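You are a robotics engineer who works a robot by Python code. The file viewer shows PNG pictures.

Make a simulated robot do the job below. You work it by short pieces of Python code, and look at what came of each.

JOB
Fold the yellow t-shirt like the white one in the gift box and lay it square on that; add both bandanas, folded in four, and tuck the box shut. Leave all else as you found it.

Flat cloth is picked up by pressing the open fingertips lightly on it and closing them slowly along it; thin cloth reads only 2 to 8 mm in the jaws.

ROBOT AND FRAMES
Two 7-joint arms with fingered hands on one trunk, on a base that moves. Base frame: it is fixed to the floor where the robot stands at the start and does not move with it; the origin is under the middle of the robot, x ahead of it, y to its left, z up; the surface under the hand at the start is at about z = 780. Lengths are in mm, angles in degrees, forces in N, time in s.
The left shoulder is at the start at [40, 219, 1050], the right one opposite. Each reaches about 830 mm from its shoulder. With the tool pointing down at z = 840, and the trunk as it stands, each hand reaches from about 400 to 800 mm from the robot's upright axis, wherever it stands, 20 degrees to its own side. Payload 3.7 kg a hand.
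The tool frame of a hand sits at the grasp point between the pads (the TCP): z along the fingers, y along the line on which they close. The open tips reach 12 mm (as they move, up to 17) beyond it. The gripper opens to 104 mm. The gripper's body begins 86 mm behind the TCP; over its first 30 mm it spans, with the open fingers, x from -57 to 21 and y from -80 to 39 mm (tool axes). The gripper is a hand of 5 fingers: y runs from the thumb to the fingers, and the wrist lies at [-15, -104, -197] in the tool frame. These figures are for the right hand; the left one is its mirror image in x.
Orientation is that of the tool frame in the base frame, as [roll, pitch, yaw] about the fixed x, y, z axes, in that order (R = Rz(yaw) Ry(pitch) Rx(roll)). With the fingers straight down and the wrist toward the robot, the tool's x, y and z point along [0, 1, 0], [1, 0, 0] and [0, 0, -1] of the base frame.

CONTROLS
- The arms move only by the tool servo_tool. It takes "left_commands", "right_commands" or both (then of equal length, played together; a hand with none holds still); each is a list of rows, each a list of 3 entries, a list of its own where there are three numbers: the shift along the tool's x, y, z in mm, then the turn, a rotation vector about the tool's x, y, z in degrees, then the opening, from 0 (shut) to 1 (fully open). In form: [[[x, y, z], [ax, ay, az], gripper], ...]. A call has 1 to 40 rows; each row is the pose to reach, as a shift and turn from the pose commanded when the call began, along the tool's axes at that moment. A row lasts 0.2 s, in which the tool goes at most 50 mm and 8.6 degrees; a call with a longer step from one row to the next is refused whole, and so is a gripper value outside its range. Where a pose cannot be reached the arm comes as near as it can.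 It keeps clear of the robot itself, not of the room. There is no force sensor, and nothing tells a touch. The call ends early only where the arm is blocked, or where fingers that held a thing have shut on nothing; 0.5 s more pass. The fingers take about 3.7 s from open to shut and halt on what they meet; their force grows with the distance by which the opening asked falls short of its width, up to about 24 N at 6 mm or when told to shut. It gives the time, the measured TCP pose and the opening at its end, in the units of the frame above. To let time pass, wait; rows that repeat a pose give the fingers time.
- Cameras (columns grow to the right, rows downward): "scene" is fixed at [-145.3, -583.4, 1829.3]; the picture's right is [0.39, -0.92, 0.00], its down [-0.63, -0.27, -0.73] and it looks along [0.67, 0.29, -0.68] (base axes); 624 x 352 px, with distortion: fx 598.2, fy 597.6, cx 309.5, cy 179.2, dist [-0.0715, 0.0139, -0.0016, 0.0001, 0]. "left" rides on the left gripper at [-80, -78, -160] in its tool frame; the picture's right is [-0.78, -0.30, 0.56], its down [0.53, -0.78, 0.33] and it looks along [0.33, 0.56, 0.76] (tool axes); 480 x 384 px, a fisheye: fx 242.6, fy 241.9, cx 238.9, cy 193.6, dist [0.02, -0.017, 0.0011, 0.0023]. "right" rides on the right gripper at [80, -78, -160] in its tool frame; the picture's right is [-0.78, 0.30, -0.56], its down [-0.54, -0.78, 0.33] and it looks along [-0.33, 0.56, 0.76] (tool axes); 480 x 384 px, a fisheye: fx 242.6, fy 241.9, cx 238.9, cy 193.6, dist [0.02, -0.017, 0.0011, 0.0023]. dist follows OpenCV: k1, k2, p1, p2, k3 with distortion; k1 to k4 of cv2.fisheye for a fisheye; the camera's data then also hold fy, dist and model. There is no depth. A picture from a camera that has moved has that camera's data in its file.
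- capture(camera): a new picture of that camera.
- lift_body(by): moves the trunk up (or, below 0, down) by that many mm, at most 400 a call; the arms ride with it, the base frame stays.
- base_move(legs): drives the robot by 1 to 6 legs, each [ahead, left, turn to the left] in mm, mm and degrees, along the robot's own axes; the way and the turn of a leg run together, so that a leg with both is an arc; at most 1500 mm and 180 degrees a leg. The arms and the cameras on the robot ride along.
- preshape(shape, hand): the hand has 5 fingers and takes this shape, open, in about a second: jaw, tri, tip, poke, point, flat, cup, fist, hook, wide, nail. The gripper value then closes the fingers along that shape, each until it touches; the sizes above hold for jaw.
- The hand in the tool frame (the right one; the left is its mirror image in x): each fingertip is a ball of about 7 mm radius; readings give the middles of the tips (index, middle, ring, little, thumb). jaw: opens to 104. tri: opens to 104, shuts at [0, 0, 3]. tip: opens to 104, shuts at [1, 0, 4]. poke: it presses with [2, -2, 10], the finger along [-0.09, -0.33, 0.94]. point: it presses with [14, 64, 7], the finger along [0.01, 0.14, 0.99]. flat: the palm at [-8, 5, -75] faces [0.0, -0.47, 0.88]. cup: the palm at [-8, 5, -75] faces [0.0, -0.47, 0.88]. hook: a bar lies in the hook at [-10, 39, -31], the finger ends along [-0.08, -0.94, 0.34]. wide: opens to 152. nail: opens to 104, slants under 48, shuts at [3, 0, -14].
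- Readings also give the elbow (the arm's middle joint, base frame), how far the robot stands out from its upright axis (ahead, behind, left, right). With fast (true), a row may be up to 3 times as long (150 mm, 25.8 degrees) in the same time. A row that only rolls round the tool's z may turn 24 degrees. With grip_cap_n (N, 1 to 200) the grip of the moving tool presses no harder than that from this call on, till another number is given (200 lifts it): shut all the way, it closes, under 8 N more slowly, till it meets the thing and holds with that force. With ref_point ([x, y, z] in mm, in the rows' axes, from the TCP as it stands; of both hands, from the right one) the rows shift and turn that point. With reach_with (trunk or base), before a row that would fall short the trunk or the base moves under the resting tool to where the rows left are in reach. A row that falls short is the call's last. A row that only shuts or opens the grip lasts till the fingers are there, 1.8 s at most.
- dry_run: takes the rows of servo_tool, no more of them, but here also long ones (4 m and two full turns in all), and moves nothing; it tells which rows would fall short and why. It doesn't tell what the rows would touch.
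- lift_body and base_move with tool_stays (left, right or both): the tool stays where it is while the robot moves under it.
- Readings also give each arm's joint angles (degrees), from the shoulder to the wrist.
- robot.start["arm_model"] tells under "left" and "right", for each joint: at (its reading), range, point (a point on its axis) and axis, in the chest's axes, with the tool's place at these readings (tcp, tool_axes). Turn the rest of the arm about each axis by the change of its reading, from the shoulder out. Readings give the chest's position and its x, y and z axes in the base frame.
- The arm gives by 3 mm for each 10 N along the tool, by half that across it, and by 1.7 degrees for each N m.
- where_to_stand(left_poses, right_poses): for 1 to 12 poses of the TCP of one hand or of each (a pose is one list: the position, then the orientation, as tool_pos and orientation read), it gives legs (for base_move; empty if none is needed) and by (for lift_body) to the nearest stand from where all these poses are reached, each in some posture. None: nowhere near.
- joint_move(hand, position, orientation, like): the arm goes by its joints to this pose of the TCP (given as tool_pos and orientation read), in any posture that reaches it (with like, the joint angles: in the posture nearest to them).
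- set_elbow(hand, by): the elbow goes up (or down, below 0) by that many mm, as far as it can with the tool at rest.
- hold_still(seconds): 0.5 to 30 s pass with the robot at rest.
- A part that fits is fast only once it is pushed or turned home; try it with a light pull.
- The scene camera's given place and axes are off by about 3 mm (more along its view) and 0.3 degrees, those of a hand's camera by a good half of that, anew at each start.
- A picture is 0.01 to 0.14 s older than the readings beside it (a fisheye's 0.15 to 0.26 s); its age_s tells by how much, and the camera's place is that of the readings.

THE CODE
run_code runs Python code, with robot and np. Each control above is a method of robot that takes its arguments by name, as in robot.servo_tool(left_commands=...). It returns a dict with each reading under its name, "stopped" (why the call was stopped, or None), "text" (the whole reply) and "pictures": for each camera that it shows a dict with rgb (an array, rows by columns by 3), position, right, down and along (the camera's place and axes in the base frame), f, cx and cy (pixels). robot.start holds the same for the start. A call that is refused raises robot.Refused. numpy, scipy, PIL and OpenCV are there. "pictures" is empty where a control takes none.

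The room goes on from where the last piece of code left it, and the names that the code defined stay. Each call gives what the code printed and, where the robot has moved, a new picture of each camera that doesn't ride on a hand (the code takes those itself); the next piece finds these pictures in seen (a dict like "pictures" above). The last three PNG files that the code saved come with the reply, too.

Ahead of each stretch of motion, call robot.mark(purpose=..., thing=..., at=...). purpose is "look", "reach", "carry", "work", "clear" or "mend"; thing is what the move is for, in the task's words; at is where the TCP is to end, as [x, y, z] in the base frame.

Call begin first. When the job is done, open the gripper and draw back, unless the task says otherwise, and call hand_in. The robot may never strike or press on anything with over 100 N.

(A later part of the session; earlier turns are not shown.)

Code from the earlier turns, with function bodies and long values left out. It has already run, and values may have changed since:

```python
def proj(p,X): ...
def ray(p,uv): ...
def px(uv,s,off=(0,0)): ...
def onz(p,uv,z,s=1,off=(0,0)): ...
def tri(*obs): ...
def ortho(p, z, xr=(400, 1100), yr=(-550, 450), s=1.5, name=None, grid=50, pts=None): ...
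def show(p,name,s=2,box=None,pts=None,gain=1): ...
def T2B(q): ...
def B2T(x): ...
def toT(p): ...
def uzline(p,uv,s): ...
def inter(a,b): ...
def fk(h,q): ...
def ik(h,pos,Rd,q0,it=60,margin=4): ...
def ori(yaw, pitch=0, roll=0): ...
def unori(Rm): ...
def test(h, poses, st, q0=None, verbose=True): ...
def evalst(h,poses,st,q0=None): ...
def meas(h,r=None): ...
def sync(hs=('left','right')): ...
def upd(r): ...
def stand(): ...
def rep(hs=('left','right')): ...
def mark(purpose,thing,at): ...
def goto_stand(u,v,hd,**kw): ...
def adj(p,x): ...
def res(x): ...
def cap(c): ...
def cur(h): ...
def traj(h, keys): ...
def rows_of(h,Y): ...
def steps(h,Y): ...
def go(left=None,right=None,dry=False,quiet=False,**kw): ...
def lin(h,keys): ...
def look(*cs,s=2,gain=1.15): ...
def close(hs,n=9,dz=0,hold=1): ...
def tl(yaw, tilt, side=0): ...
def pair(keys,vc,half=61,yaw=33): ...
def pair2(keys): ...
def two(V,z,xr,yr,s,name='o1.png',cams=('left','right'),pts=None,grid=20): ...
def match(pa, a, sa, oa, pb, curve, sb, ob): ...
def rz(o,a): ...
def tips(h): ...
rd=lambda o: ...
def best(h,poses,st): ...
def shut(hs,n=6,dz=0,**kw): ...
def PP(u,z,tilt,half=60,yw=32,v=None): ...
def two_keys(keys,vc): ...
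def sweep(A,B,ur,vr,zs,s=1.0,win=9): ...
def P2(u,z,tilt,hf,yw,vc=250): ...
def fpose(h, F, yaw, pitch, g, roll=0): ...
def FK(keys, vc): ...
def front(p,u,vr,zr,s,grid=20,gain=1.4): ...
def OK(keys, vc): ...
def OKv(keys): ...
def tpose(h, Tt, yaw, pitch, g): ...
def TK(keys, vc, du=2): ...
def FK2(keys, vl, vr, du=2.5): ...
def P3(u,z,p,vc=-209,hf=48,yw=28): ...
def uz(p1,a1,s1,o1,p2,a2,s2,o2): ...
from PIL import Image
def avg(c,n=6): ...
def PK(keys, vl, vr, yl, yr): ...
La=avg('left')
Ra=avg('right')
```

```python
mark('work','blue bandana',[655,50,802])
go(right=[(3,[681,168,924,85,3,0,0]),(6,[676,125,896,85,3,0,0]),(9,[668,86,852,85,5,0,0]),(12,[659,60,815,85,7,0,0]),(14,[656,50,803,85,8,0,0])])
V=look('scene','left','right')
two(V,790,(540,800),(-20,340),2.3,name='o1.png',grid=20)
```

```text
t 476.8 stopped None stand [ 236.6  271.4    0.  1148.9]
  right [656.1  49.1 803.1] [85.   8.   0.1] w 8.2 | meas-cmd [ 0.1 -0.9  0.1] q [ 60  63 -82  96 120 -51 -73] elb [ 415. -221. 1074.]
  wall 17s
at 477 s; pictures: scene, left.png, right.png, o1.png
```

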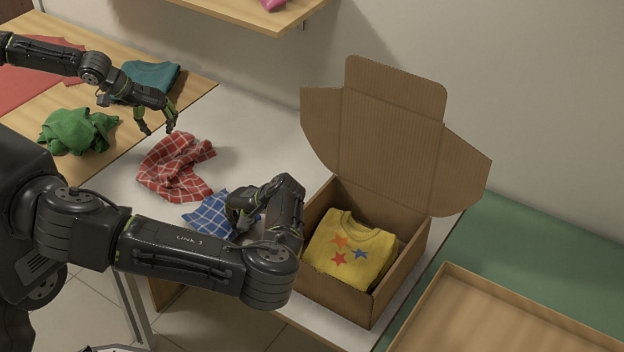

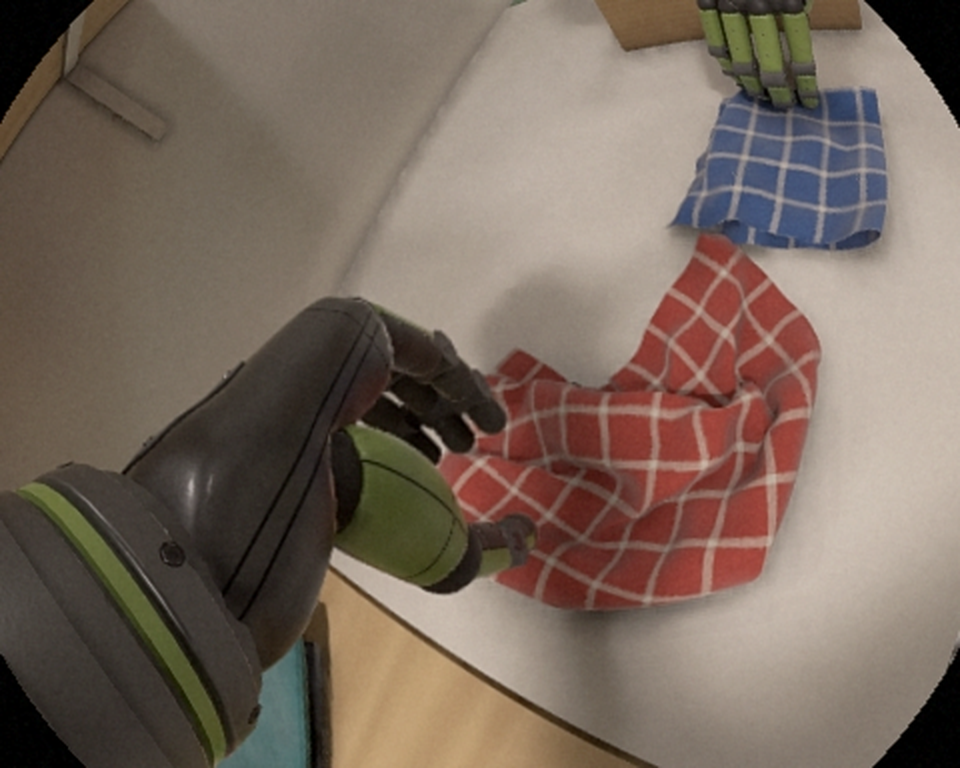

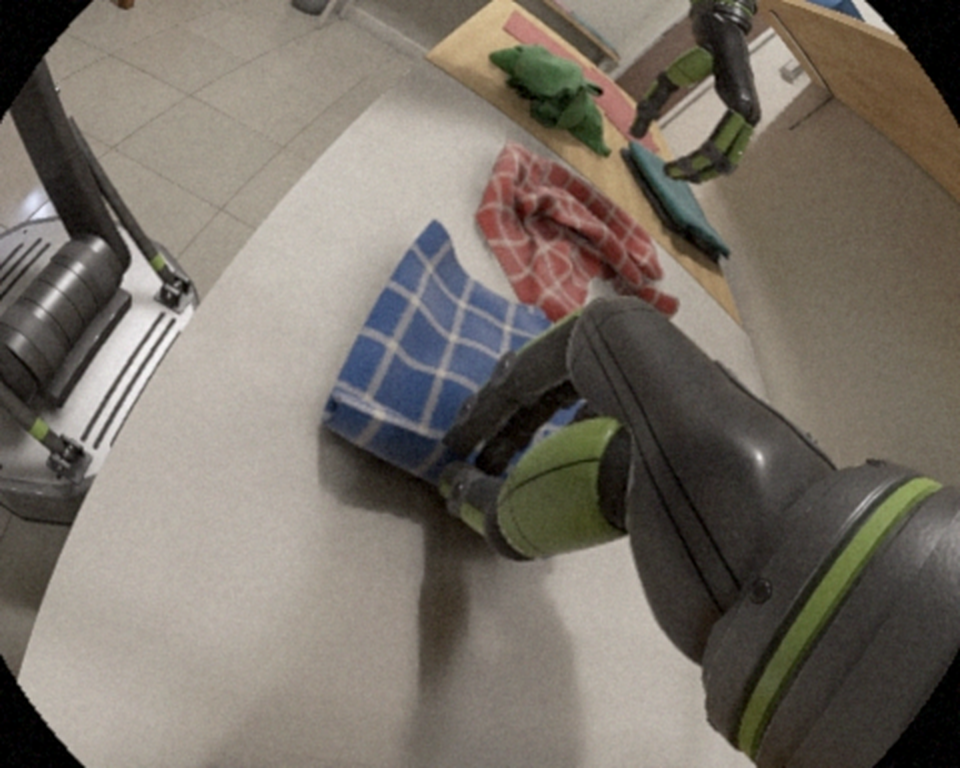

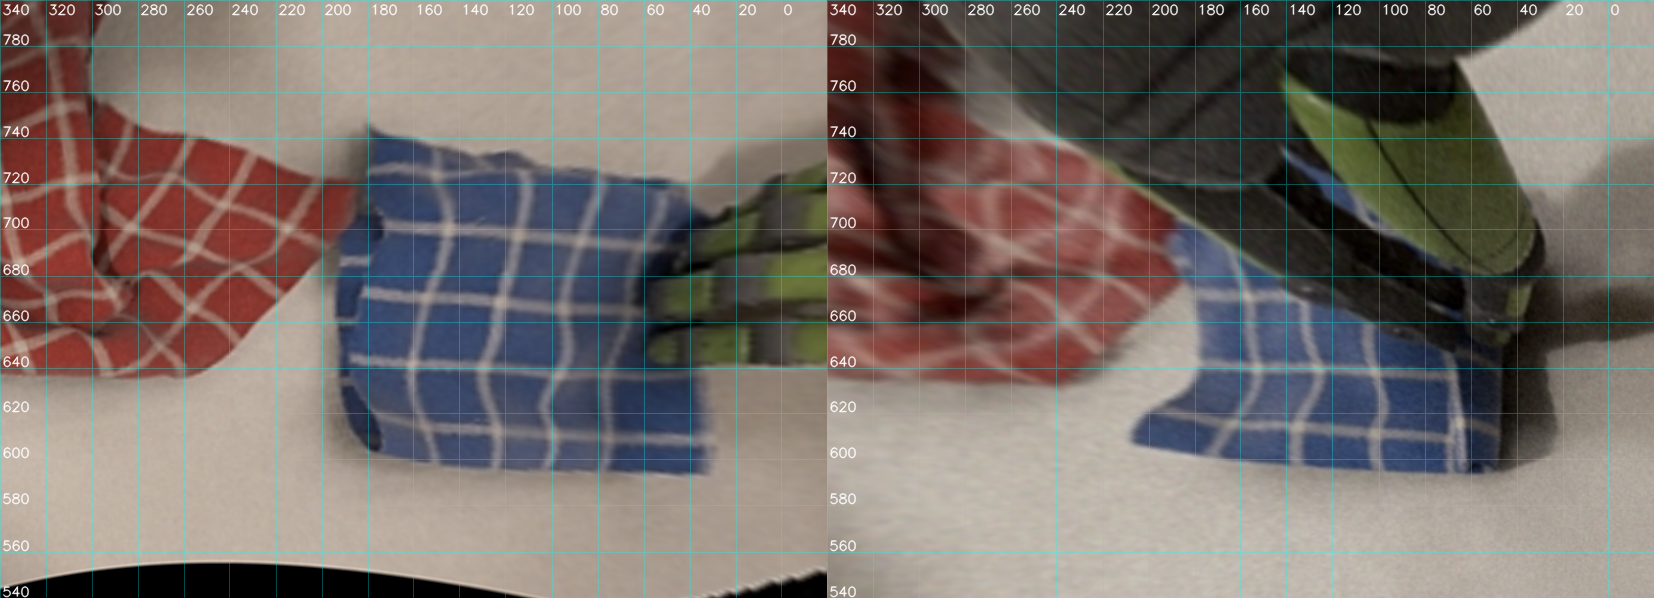

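```python
mark('clear','blue bandana',[660,55,860])
go(right=[(3,[656,50,803,85,8,0,.22]),(6,[658,52,845,80,6,0,.3]),(8,[672,75,872,68,4,0,.34])])
V=look('scene','left','right')
mark('reach','red bandana',[790,250,880])
go(right=[(9,[780,225,885,20,3,0,.34])],left=[(9,[800,435,880,-20,3,0,.34])])
Vb=V
V=look('scene','left','right')
two(V,790,(580,920),(150,500),2.3,name='o1.png',grid=20)
```

```text
t 480.4 stopped None stand [ 236.6  271.4    0.  1148.9]
  right [671.7  73.5 871.3] [68.1  4.2 -0.2] w 36.3 | meas-cmd [-0.3 -1.5 -0.7] q [ 70  66 -83 109 101 -46 -35] elb [ 415. -227. 1103.]
  wall 8s
t 483.2 stopped None stand [ 236.6  271.4    0.  1148.4]
  left [799.2 435.6 879.1] [-20.1   3.   -0.2] w 33.3 | meas-cmd [-0.8  0.6 -0.9] q [  89   46 -103   99   57  -46   49] elb [ 509.  707. 1140.]
  right [780.  224.1 884.5] [20.2  2.9  0. ] w 36.3 | meas-cmd [ 0.  -0.9 -0.5] q [ 75  31 -84 100  46 -65  55] elb [ 547.  -94. 1080.]
  wall 3s
at 483 s; pictures: scene, left.png, right.png, o1.png
```

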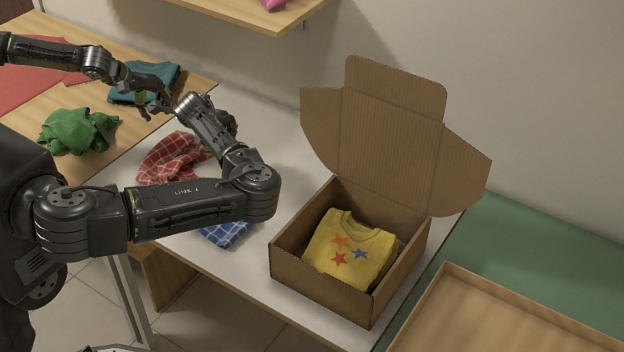

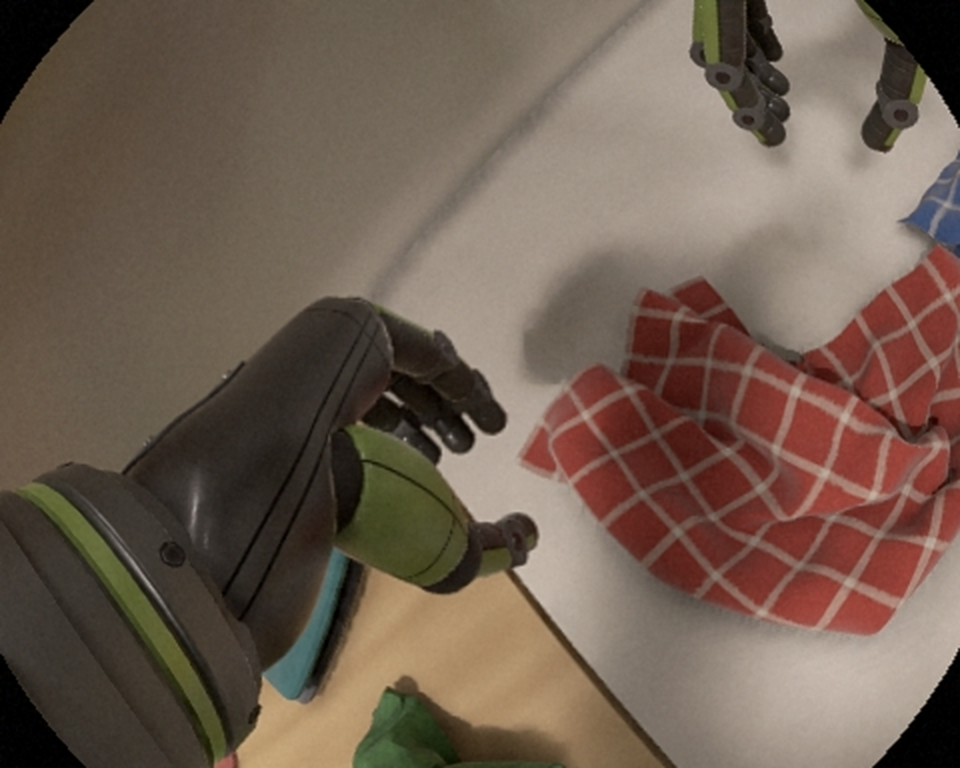

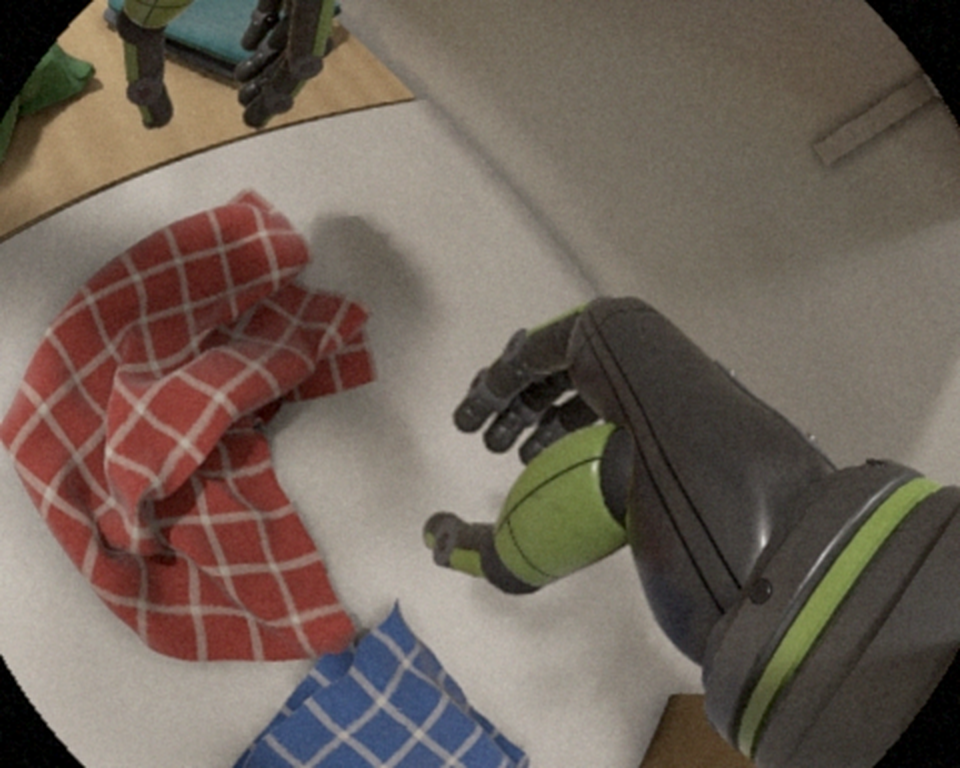

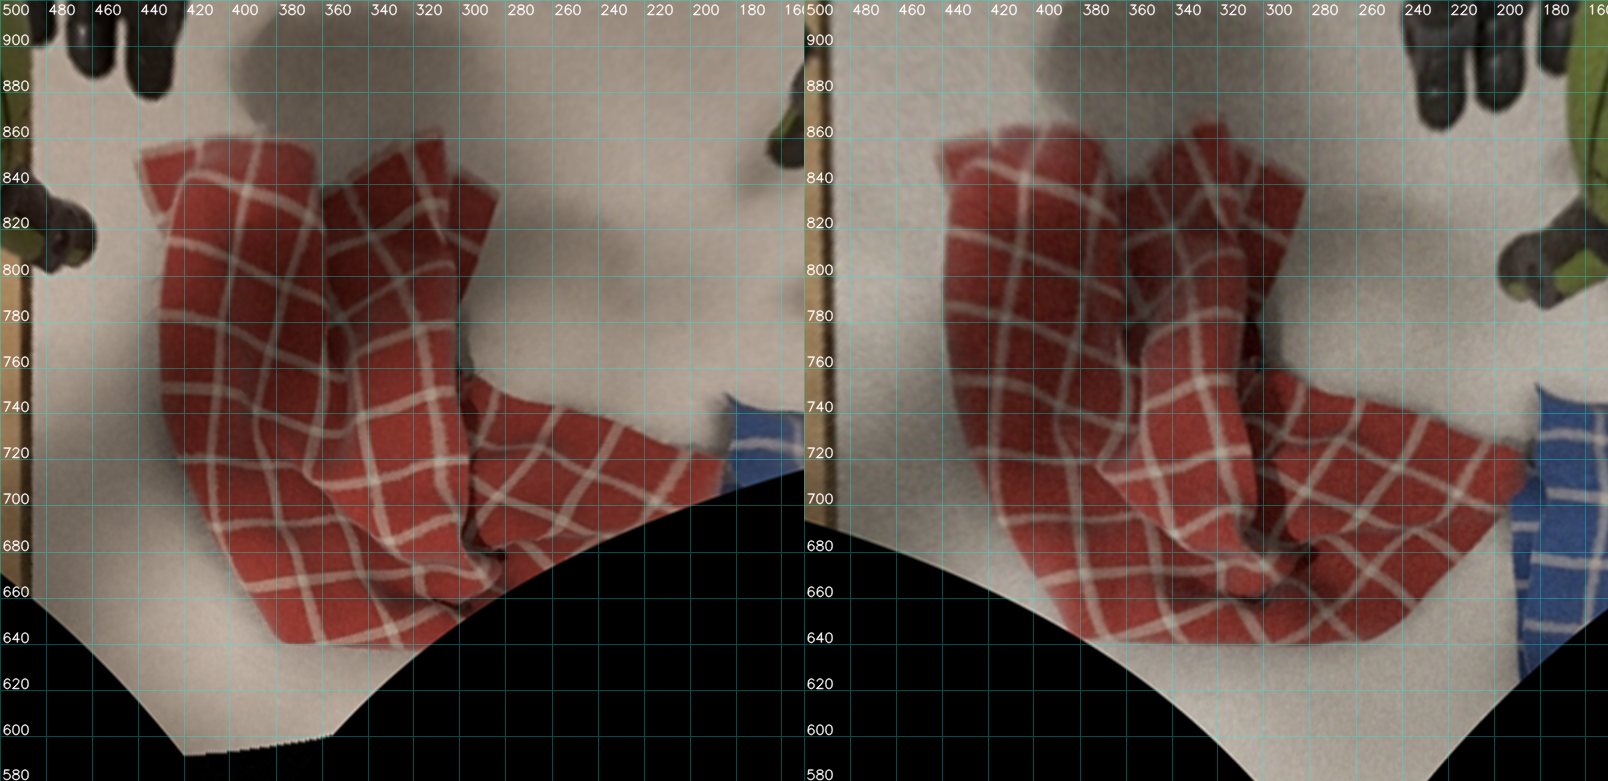

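```python
La=avg('left'); Ra=avg('right')
show(La,'a.png',s=11,box=(245,125,390,275),gain=1.7)
show(Ra,'b.png',s=12,box=(85,85,205,225),gain=1.7)
i1=np.array(Image.fromarray(Vb['right']['rgb']).resize((960,768),Image.BICUBIC))
i2=np.array(Image.fromarray(Vb['left']['rgb'][20:148,320:480]).resize((960,768),Image.BICUBIC))
Image.fromarray(np.clip(np.hstack([i1,i2])*1.4,0,255).astype(np.uint8)).save('c.png')
```

```text
at 483 s; pictures: a.png, b.png, c.png
```

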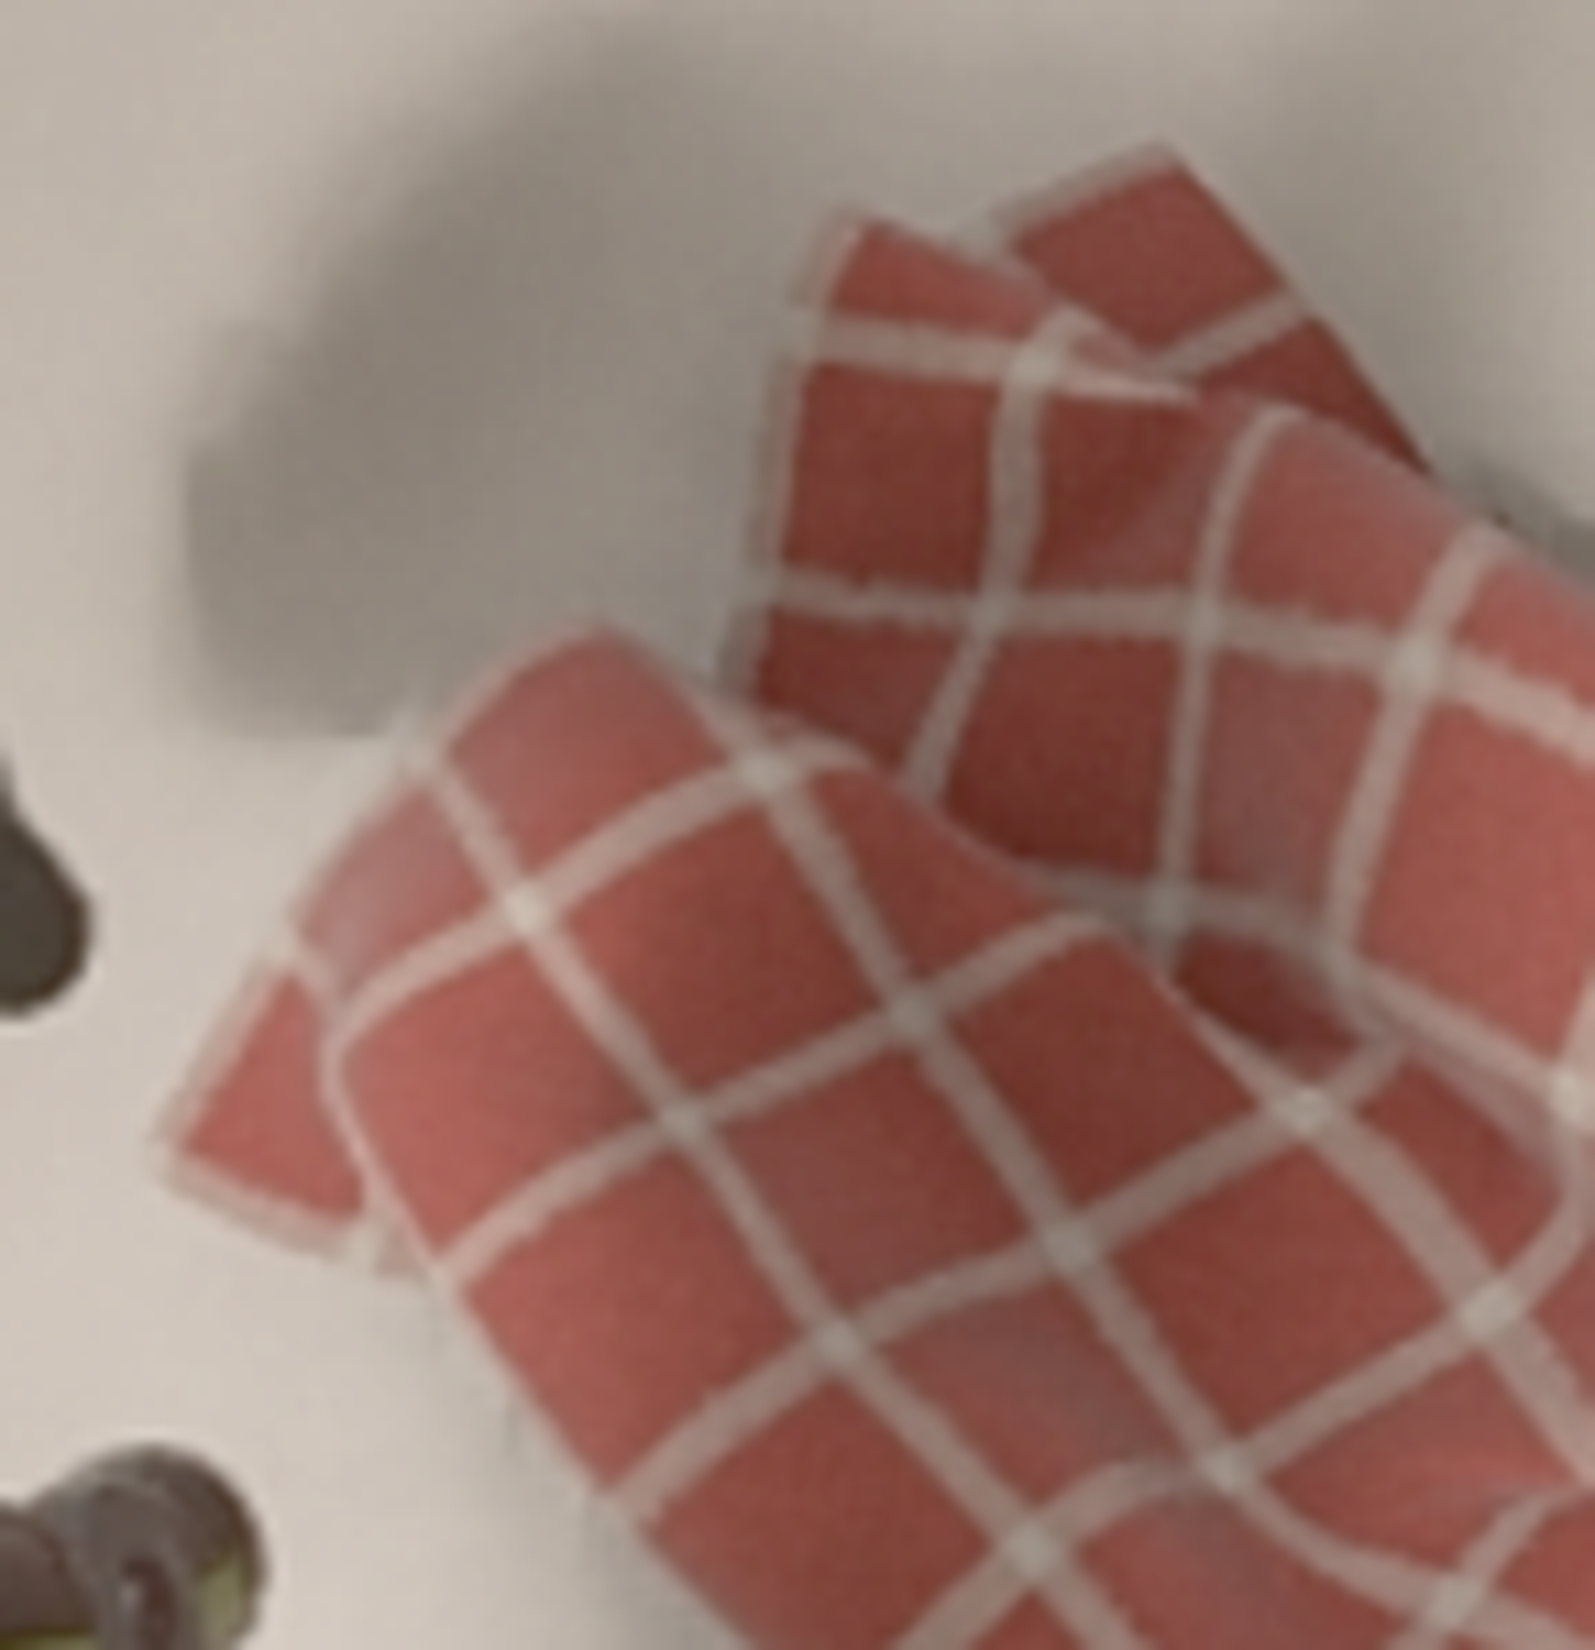

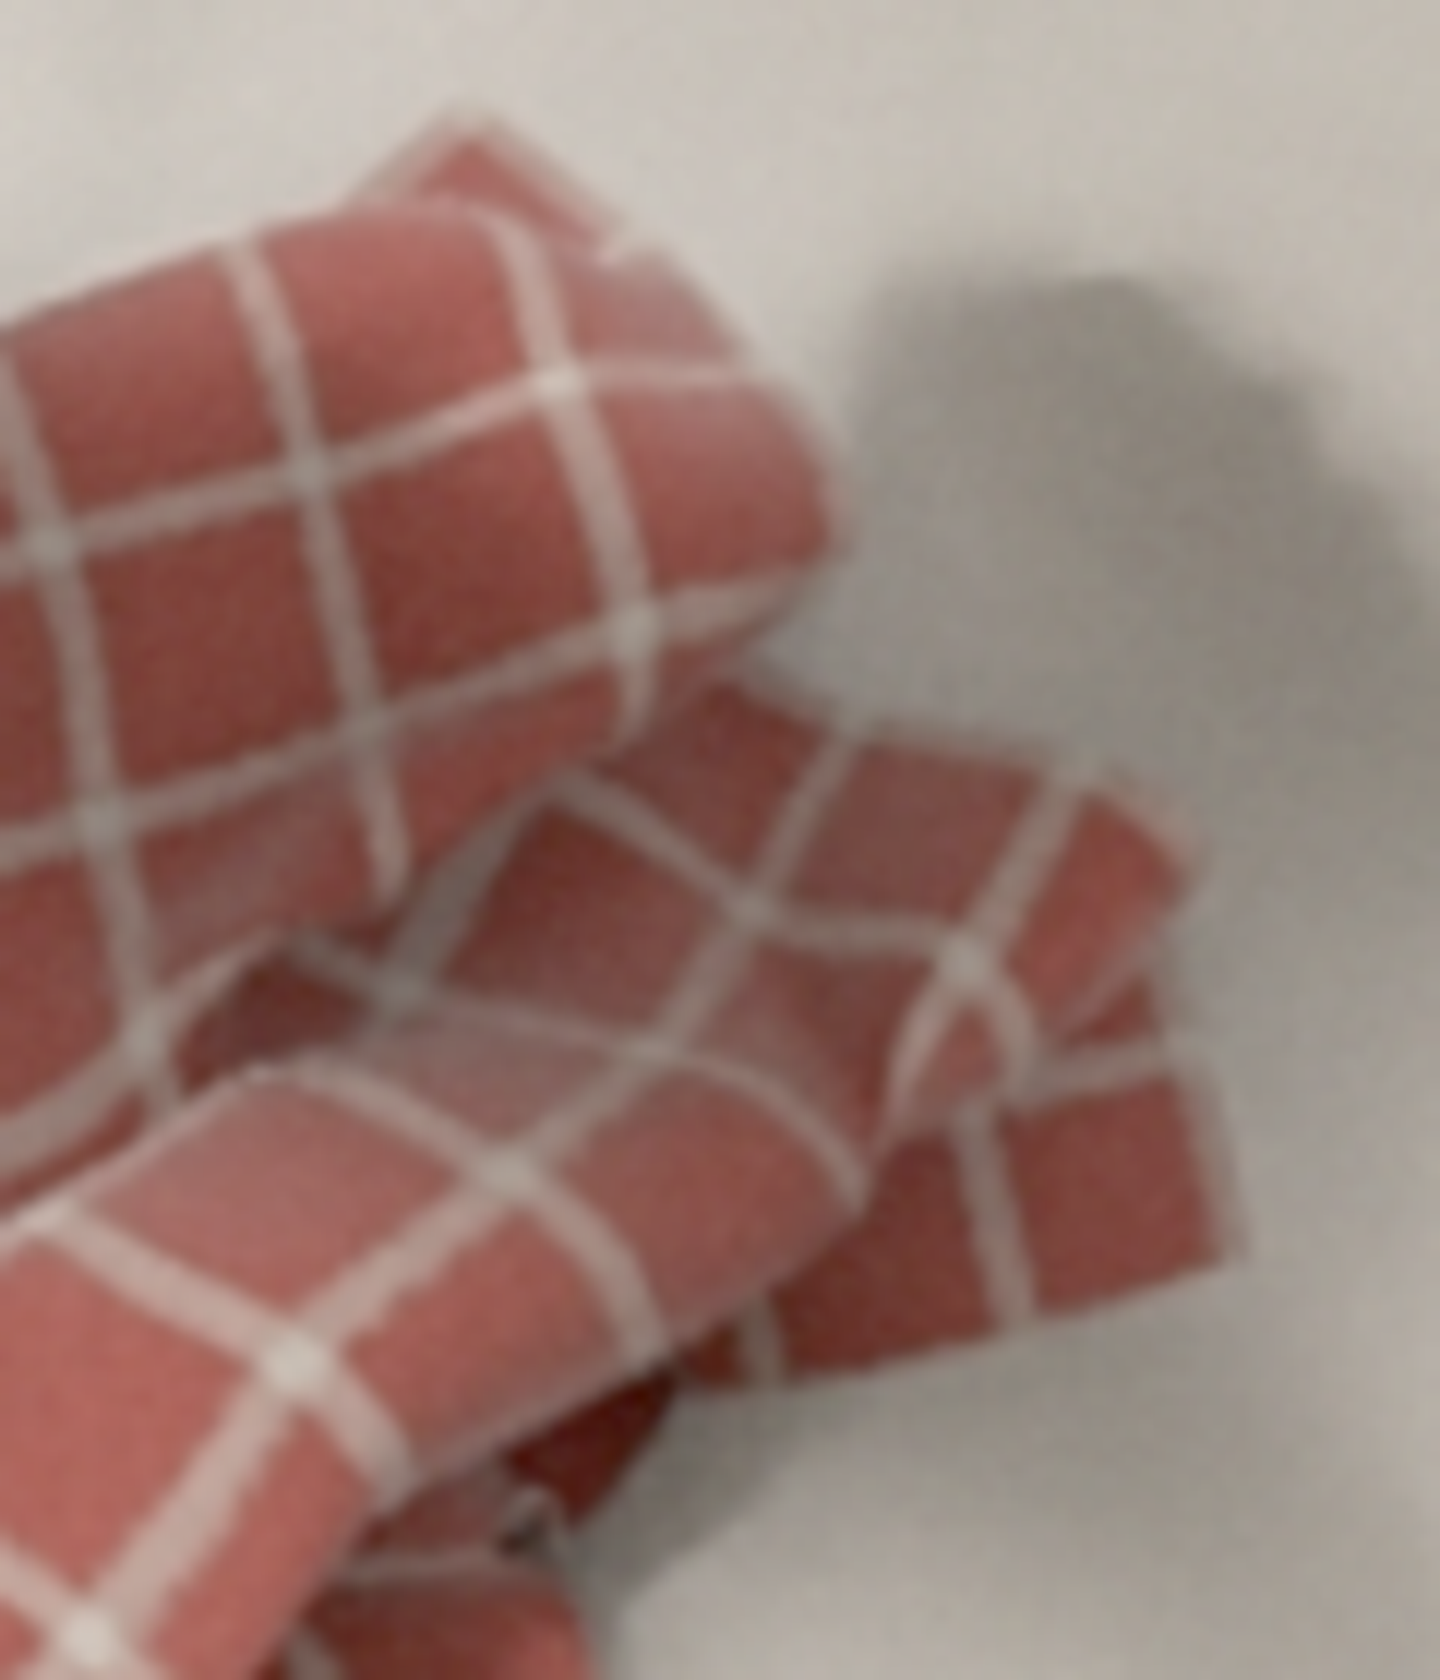

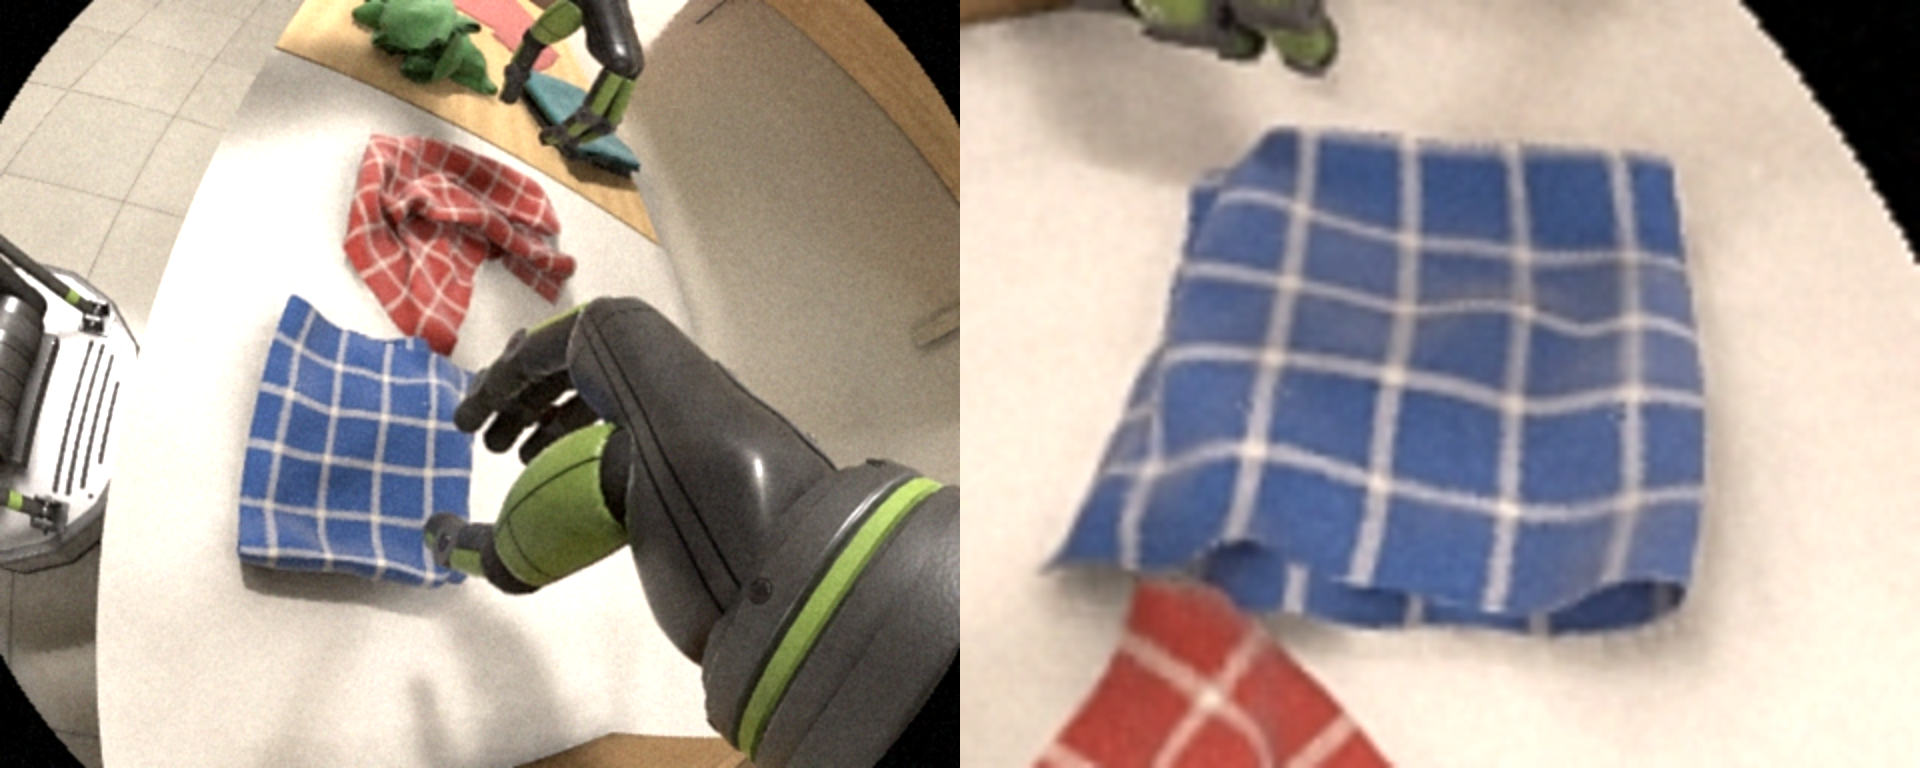

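```python
mark('work','red bandana',[843,245,789])
KR=[(5,[820,278,835,-8,3,0,.1]),(7,[824,292,806,-12,3,0,.1]),(10,[825,293,789.5,-12,3,0,.1]),(11,[826,290,789.5,-12,3,0,.1]),(16,[843,245,789.5,-8,3,0,.1]),(19,[840,245,815,-6,3,0,.2])]
KL=[(5,[795,468,895,-25,3,0,.34])]
go(left=KL,right=KR)
V=look('scene','left','right')
two(V,784,(700,920),(190,470),2.9,name='o1.png',grid=20,pts=[tuple(t[:2]) for t in tips('right')])
```

```text
t 487.3 stopped None stand [ 236.6  271.4    0.  1150. ]
  left [794.  468.1 894.6] [-24.9   3.2   0. ] w 33.3 | meas-cmd [-1.   0.1 -0.4] q [  91   52 -103  100   66  -42   35] elb [ 487.  729. 1150.]
  right [840.  244.6 814.4] [-6.1  3.  -0.3] w 18.8 | meas-cmd [-0.  -0.4 -0.6] q [ 70  14 -86  76  32 -72  76] elb [ 568.   -6. 1045.]
  wall 9s
at 487 s; pictures: scene, left.png, right.png, o1.png
```

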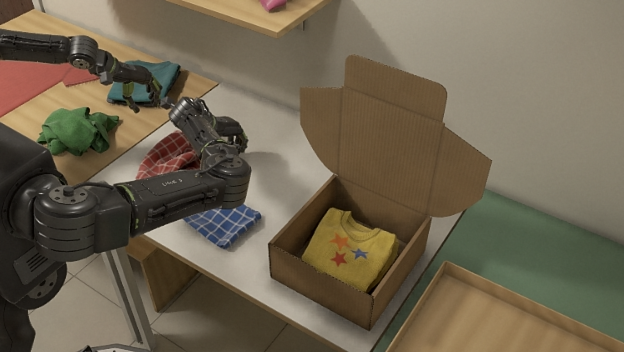

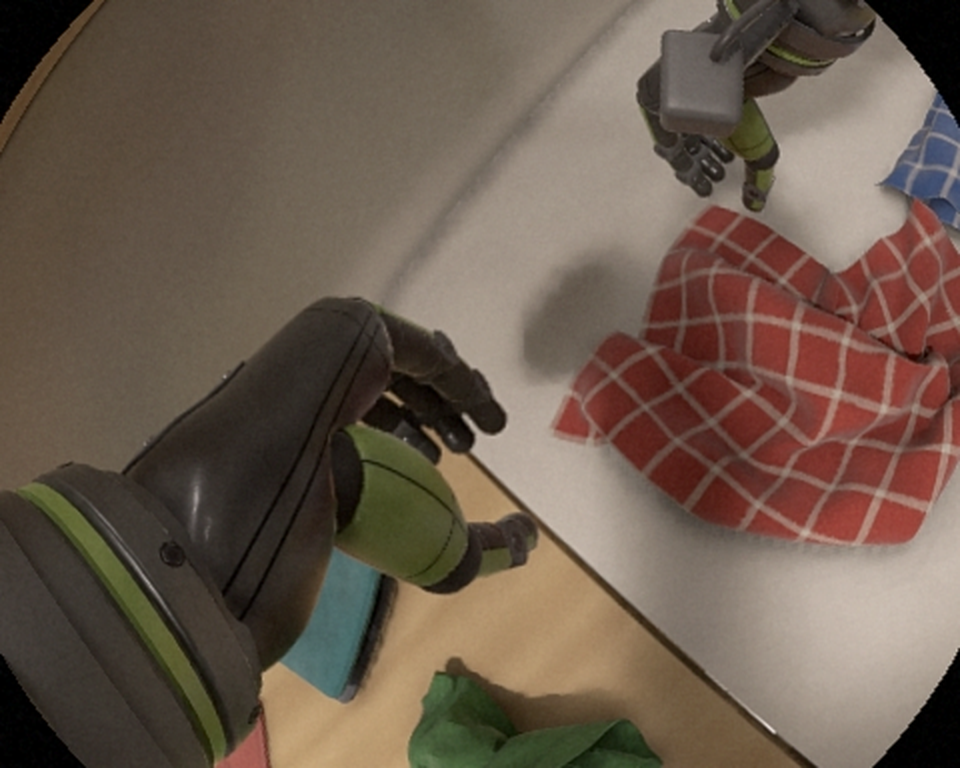

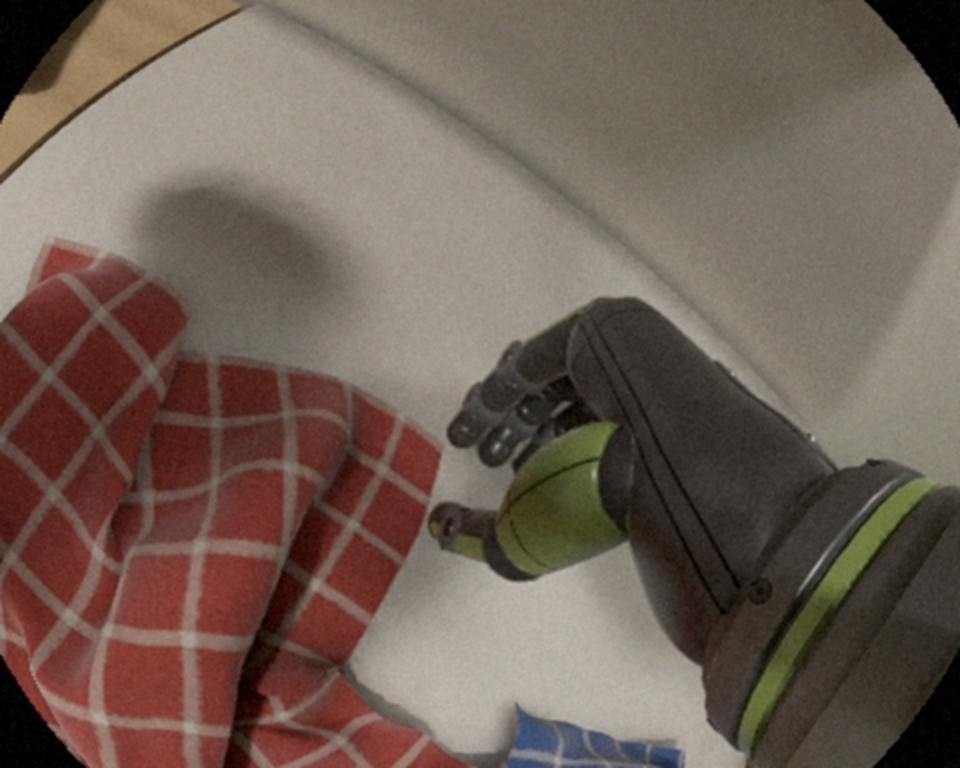

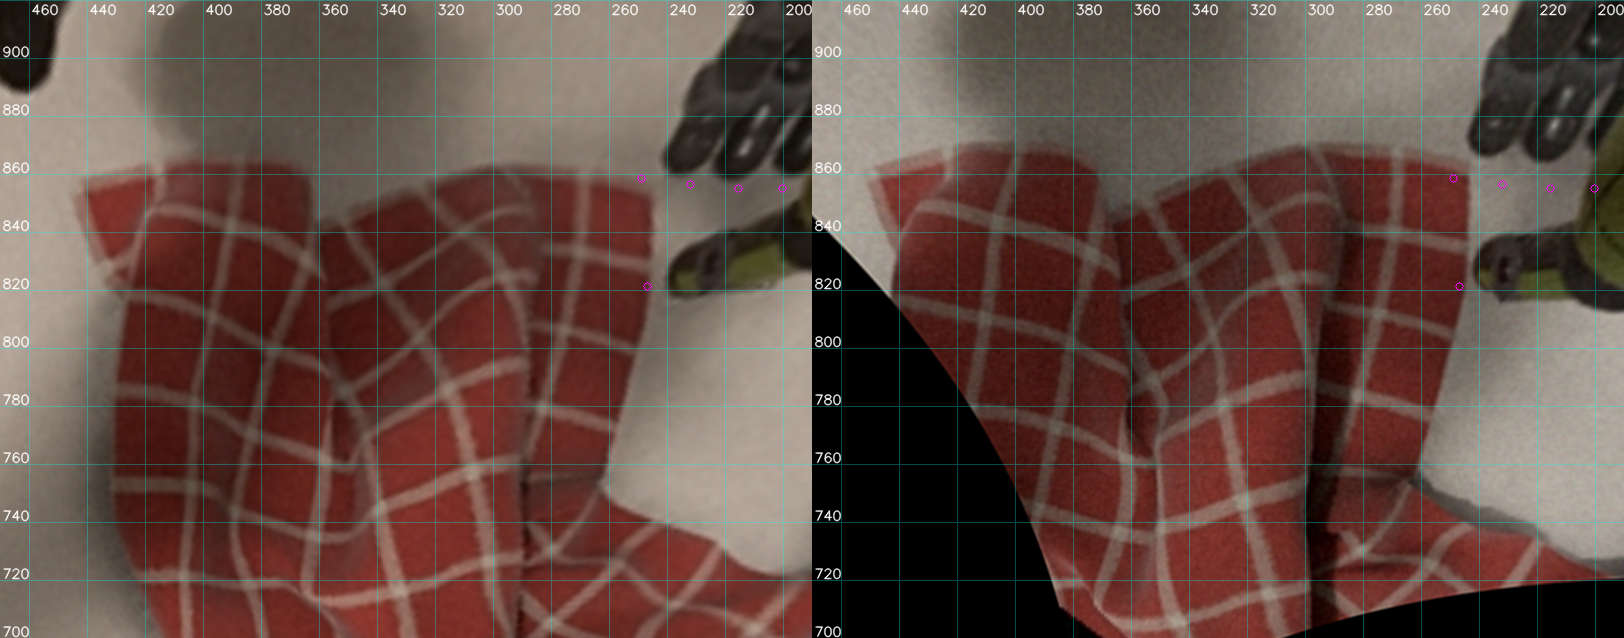

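```python
mark('reach','red bandana',[835,268,788])
go(right=[(3,[835,266,806,-7,3,0,.34]),(6,[835,268,787.5,-7,3,0,.34])],left=[(6,[835,455,835,-40,3,0,.12])])
print(tips('right'))
shut(['right'],8,grip_cap_n=12)
V=look('left','right')
two(V,784,(780,900),(340,480),5.5,name='o1.png',grid=10,pts=[tuple(t[:2]) for t in tips('left')])
```

```text
t 489.1 stopped None stand [ 236.5  271.3    0.  1149.6]
  left [833.  455.  834.2] [-39.9   3.2  -0.1] w 12.5 | meas-cmd [-2.   0.  -0.8] q [  83   43 -103   79   92  -32   -5] elb [ 520.  692. 1117.]
  right [835.7 267.9 793.5] [-6.9  2.7 -0.1] w 36.0 | meas-cmd [ 0.7 -0.1  6. ] q [ 68  10 -88  71  31 -70  79] elb [ 569.   19. 1035.]
  wall 3s
[[861.13126716 270.3299634  790.36341897]
 [859.43524763 254.01648622 790.90561845]
 [857.76504943 239.01428358 794.24243639]
 [856.39279798 222.48078839 806.51437441]
 [809.34330029 269.14352199 790.66148635]]
t 492.5 stopped None stand [ 236.6  271.4    0.  1149.5]
  right [836.9 267.7 791.3] [-7.   3.4 -0. ] w 11.2 | meas-cmd [ 1.9 -0.3  3.8] q [ 68  10 -88  72  30 -70  80] elb [ 568.   19. 1033.]
  wall 11s
right [[6.3, 10.6, 3.1], [-10.1, 10.5, 2.5], [-27.1, 8.3, -0.2], [-42.8, 9.7, -12.3], [0.3, -2.9, -1.3]]
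at 493 s; pictures: scene, left.png, right.png, o1.png
```

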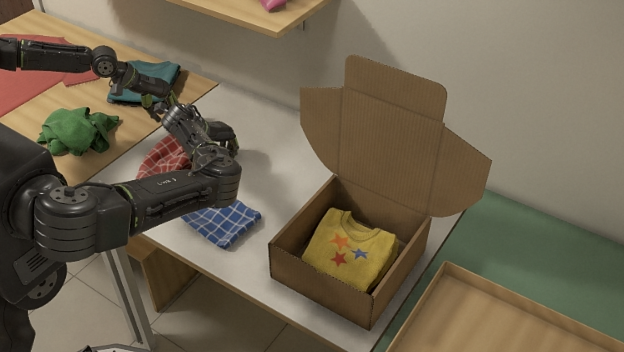

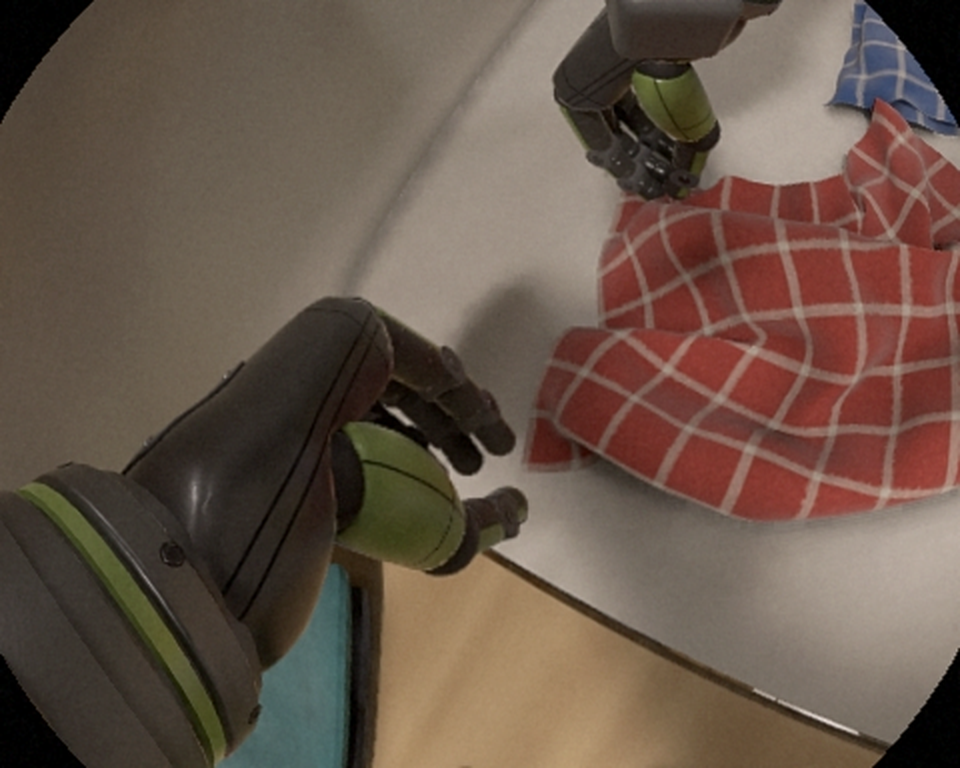

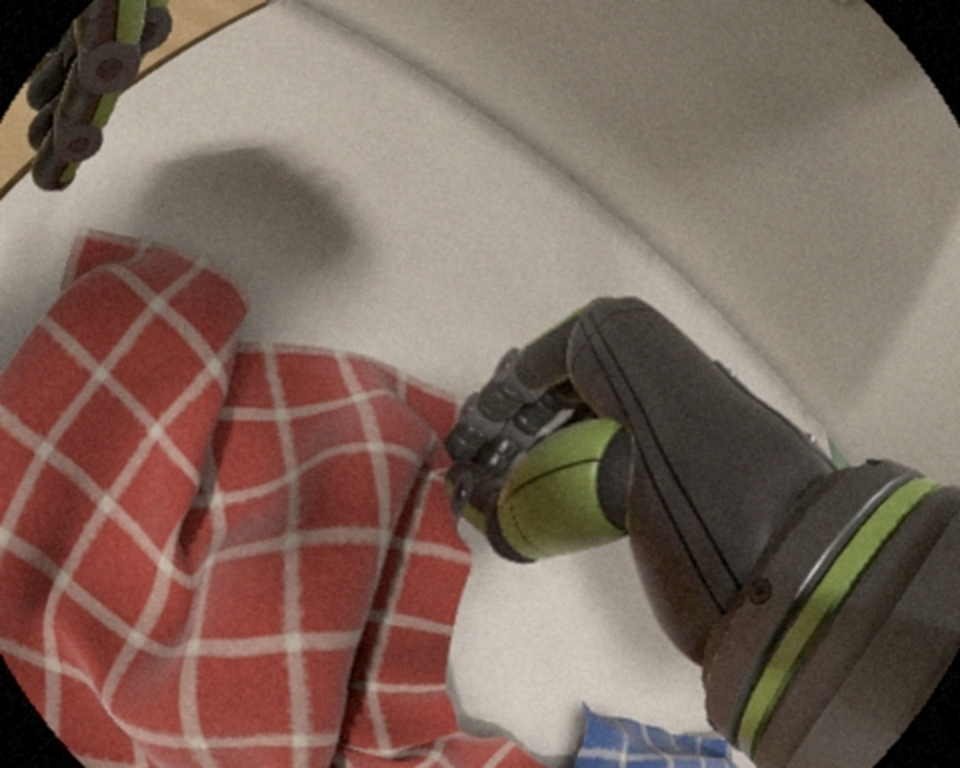

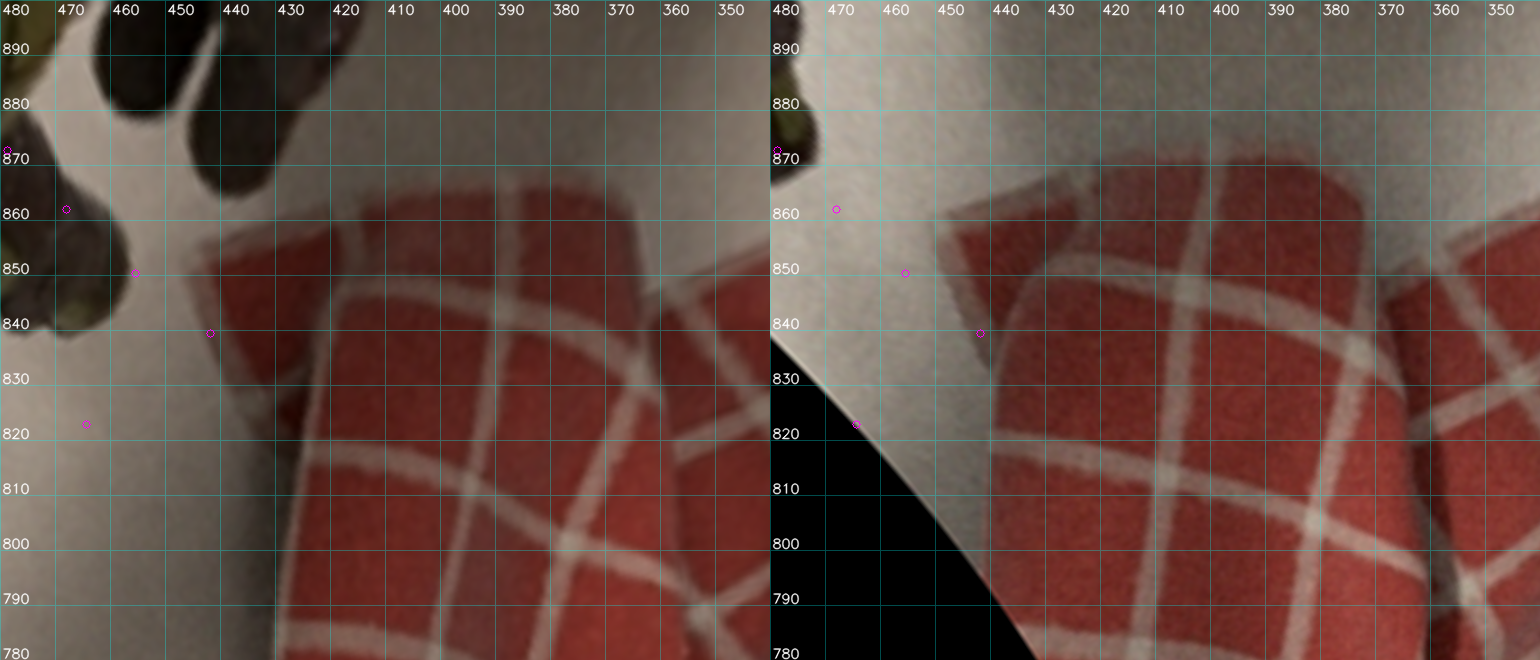

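```python
mark('work','red bandana',[860,478,786])
KL=[(2,[842,447,806,-40,3,0,.12]),(5,[843,446,785.5,-40,3,0,.12]),(6,[844,448,785.5,-40,3,0,.12]),(11,[862,477,785.5,-40,3,0,.12]),(14,[855,470,815,-28,3,0,.25])]
KR=[(5,[835,268,795,-7,3,0,0]),(11,[835,252,805,4,3,0,0]),(14,[835,252,805,10,3,0,0])]
go(left=KL,right=KR)
V=look('left','right')
two(V,784,(740,920),(330,510),4.5,name='o1.png',grid=10,pts=[tuple(t[:2]) for t in tips('left')])
```

```text
!! stopped in row 8 (right hand): the held thing left the tool; the commanded pose is now the measured one []
t 494.8 stopped stopped in row 8 (right hand): the held thing left the tool; the commanded pose is now the measured one stand [ 236.6  271.4    0.  1149.3]
  left [846.8 451.2 789.3] [-39.9   3.1  -0.2] w 11.2 | meas-cmd [ -8.2 -18.8 -25.7] q [  77   38 -100   71   94  -29  -11] elb [ 528.  674. 1088.]
  right [835.  262.8 797.9] [-5.1  2.9 -0.4] w 0.0 | meas-cmd [-0.  10.8 -7.1] q [ 69  12 -88  74  31 -70  78] elb [ 569.   10. 1037.]
  wall 8s
at 495 s; pictures: scene, left.png, right.png, o1.png
```

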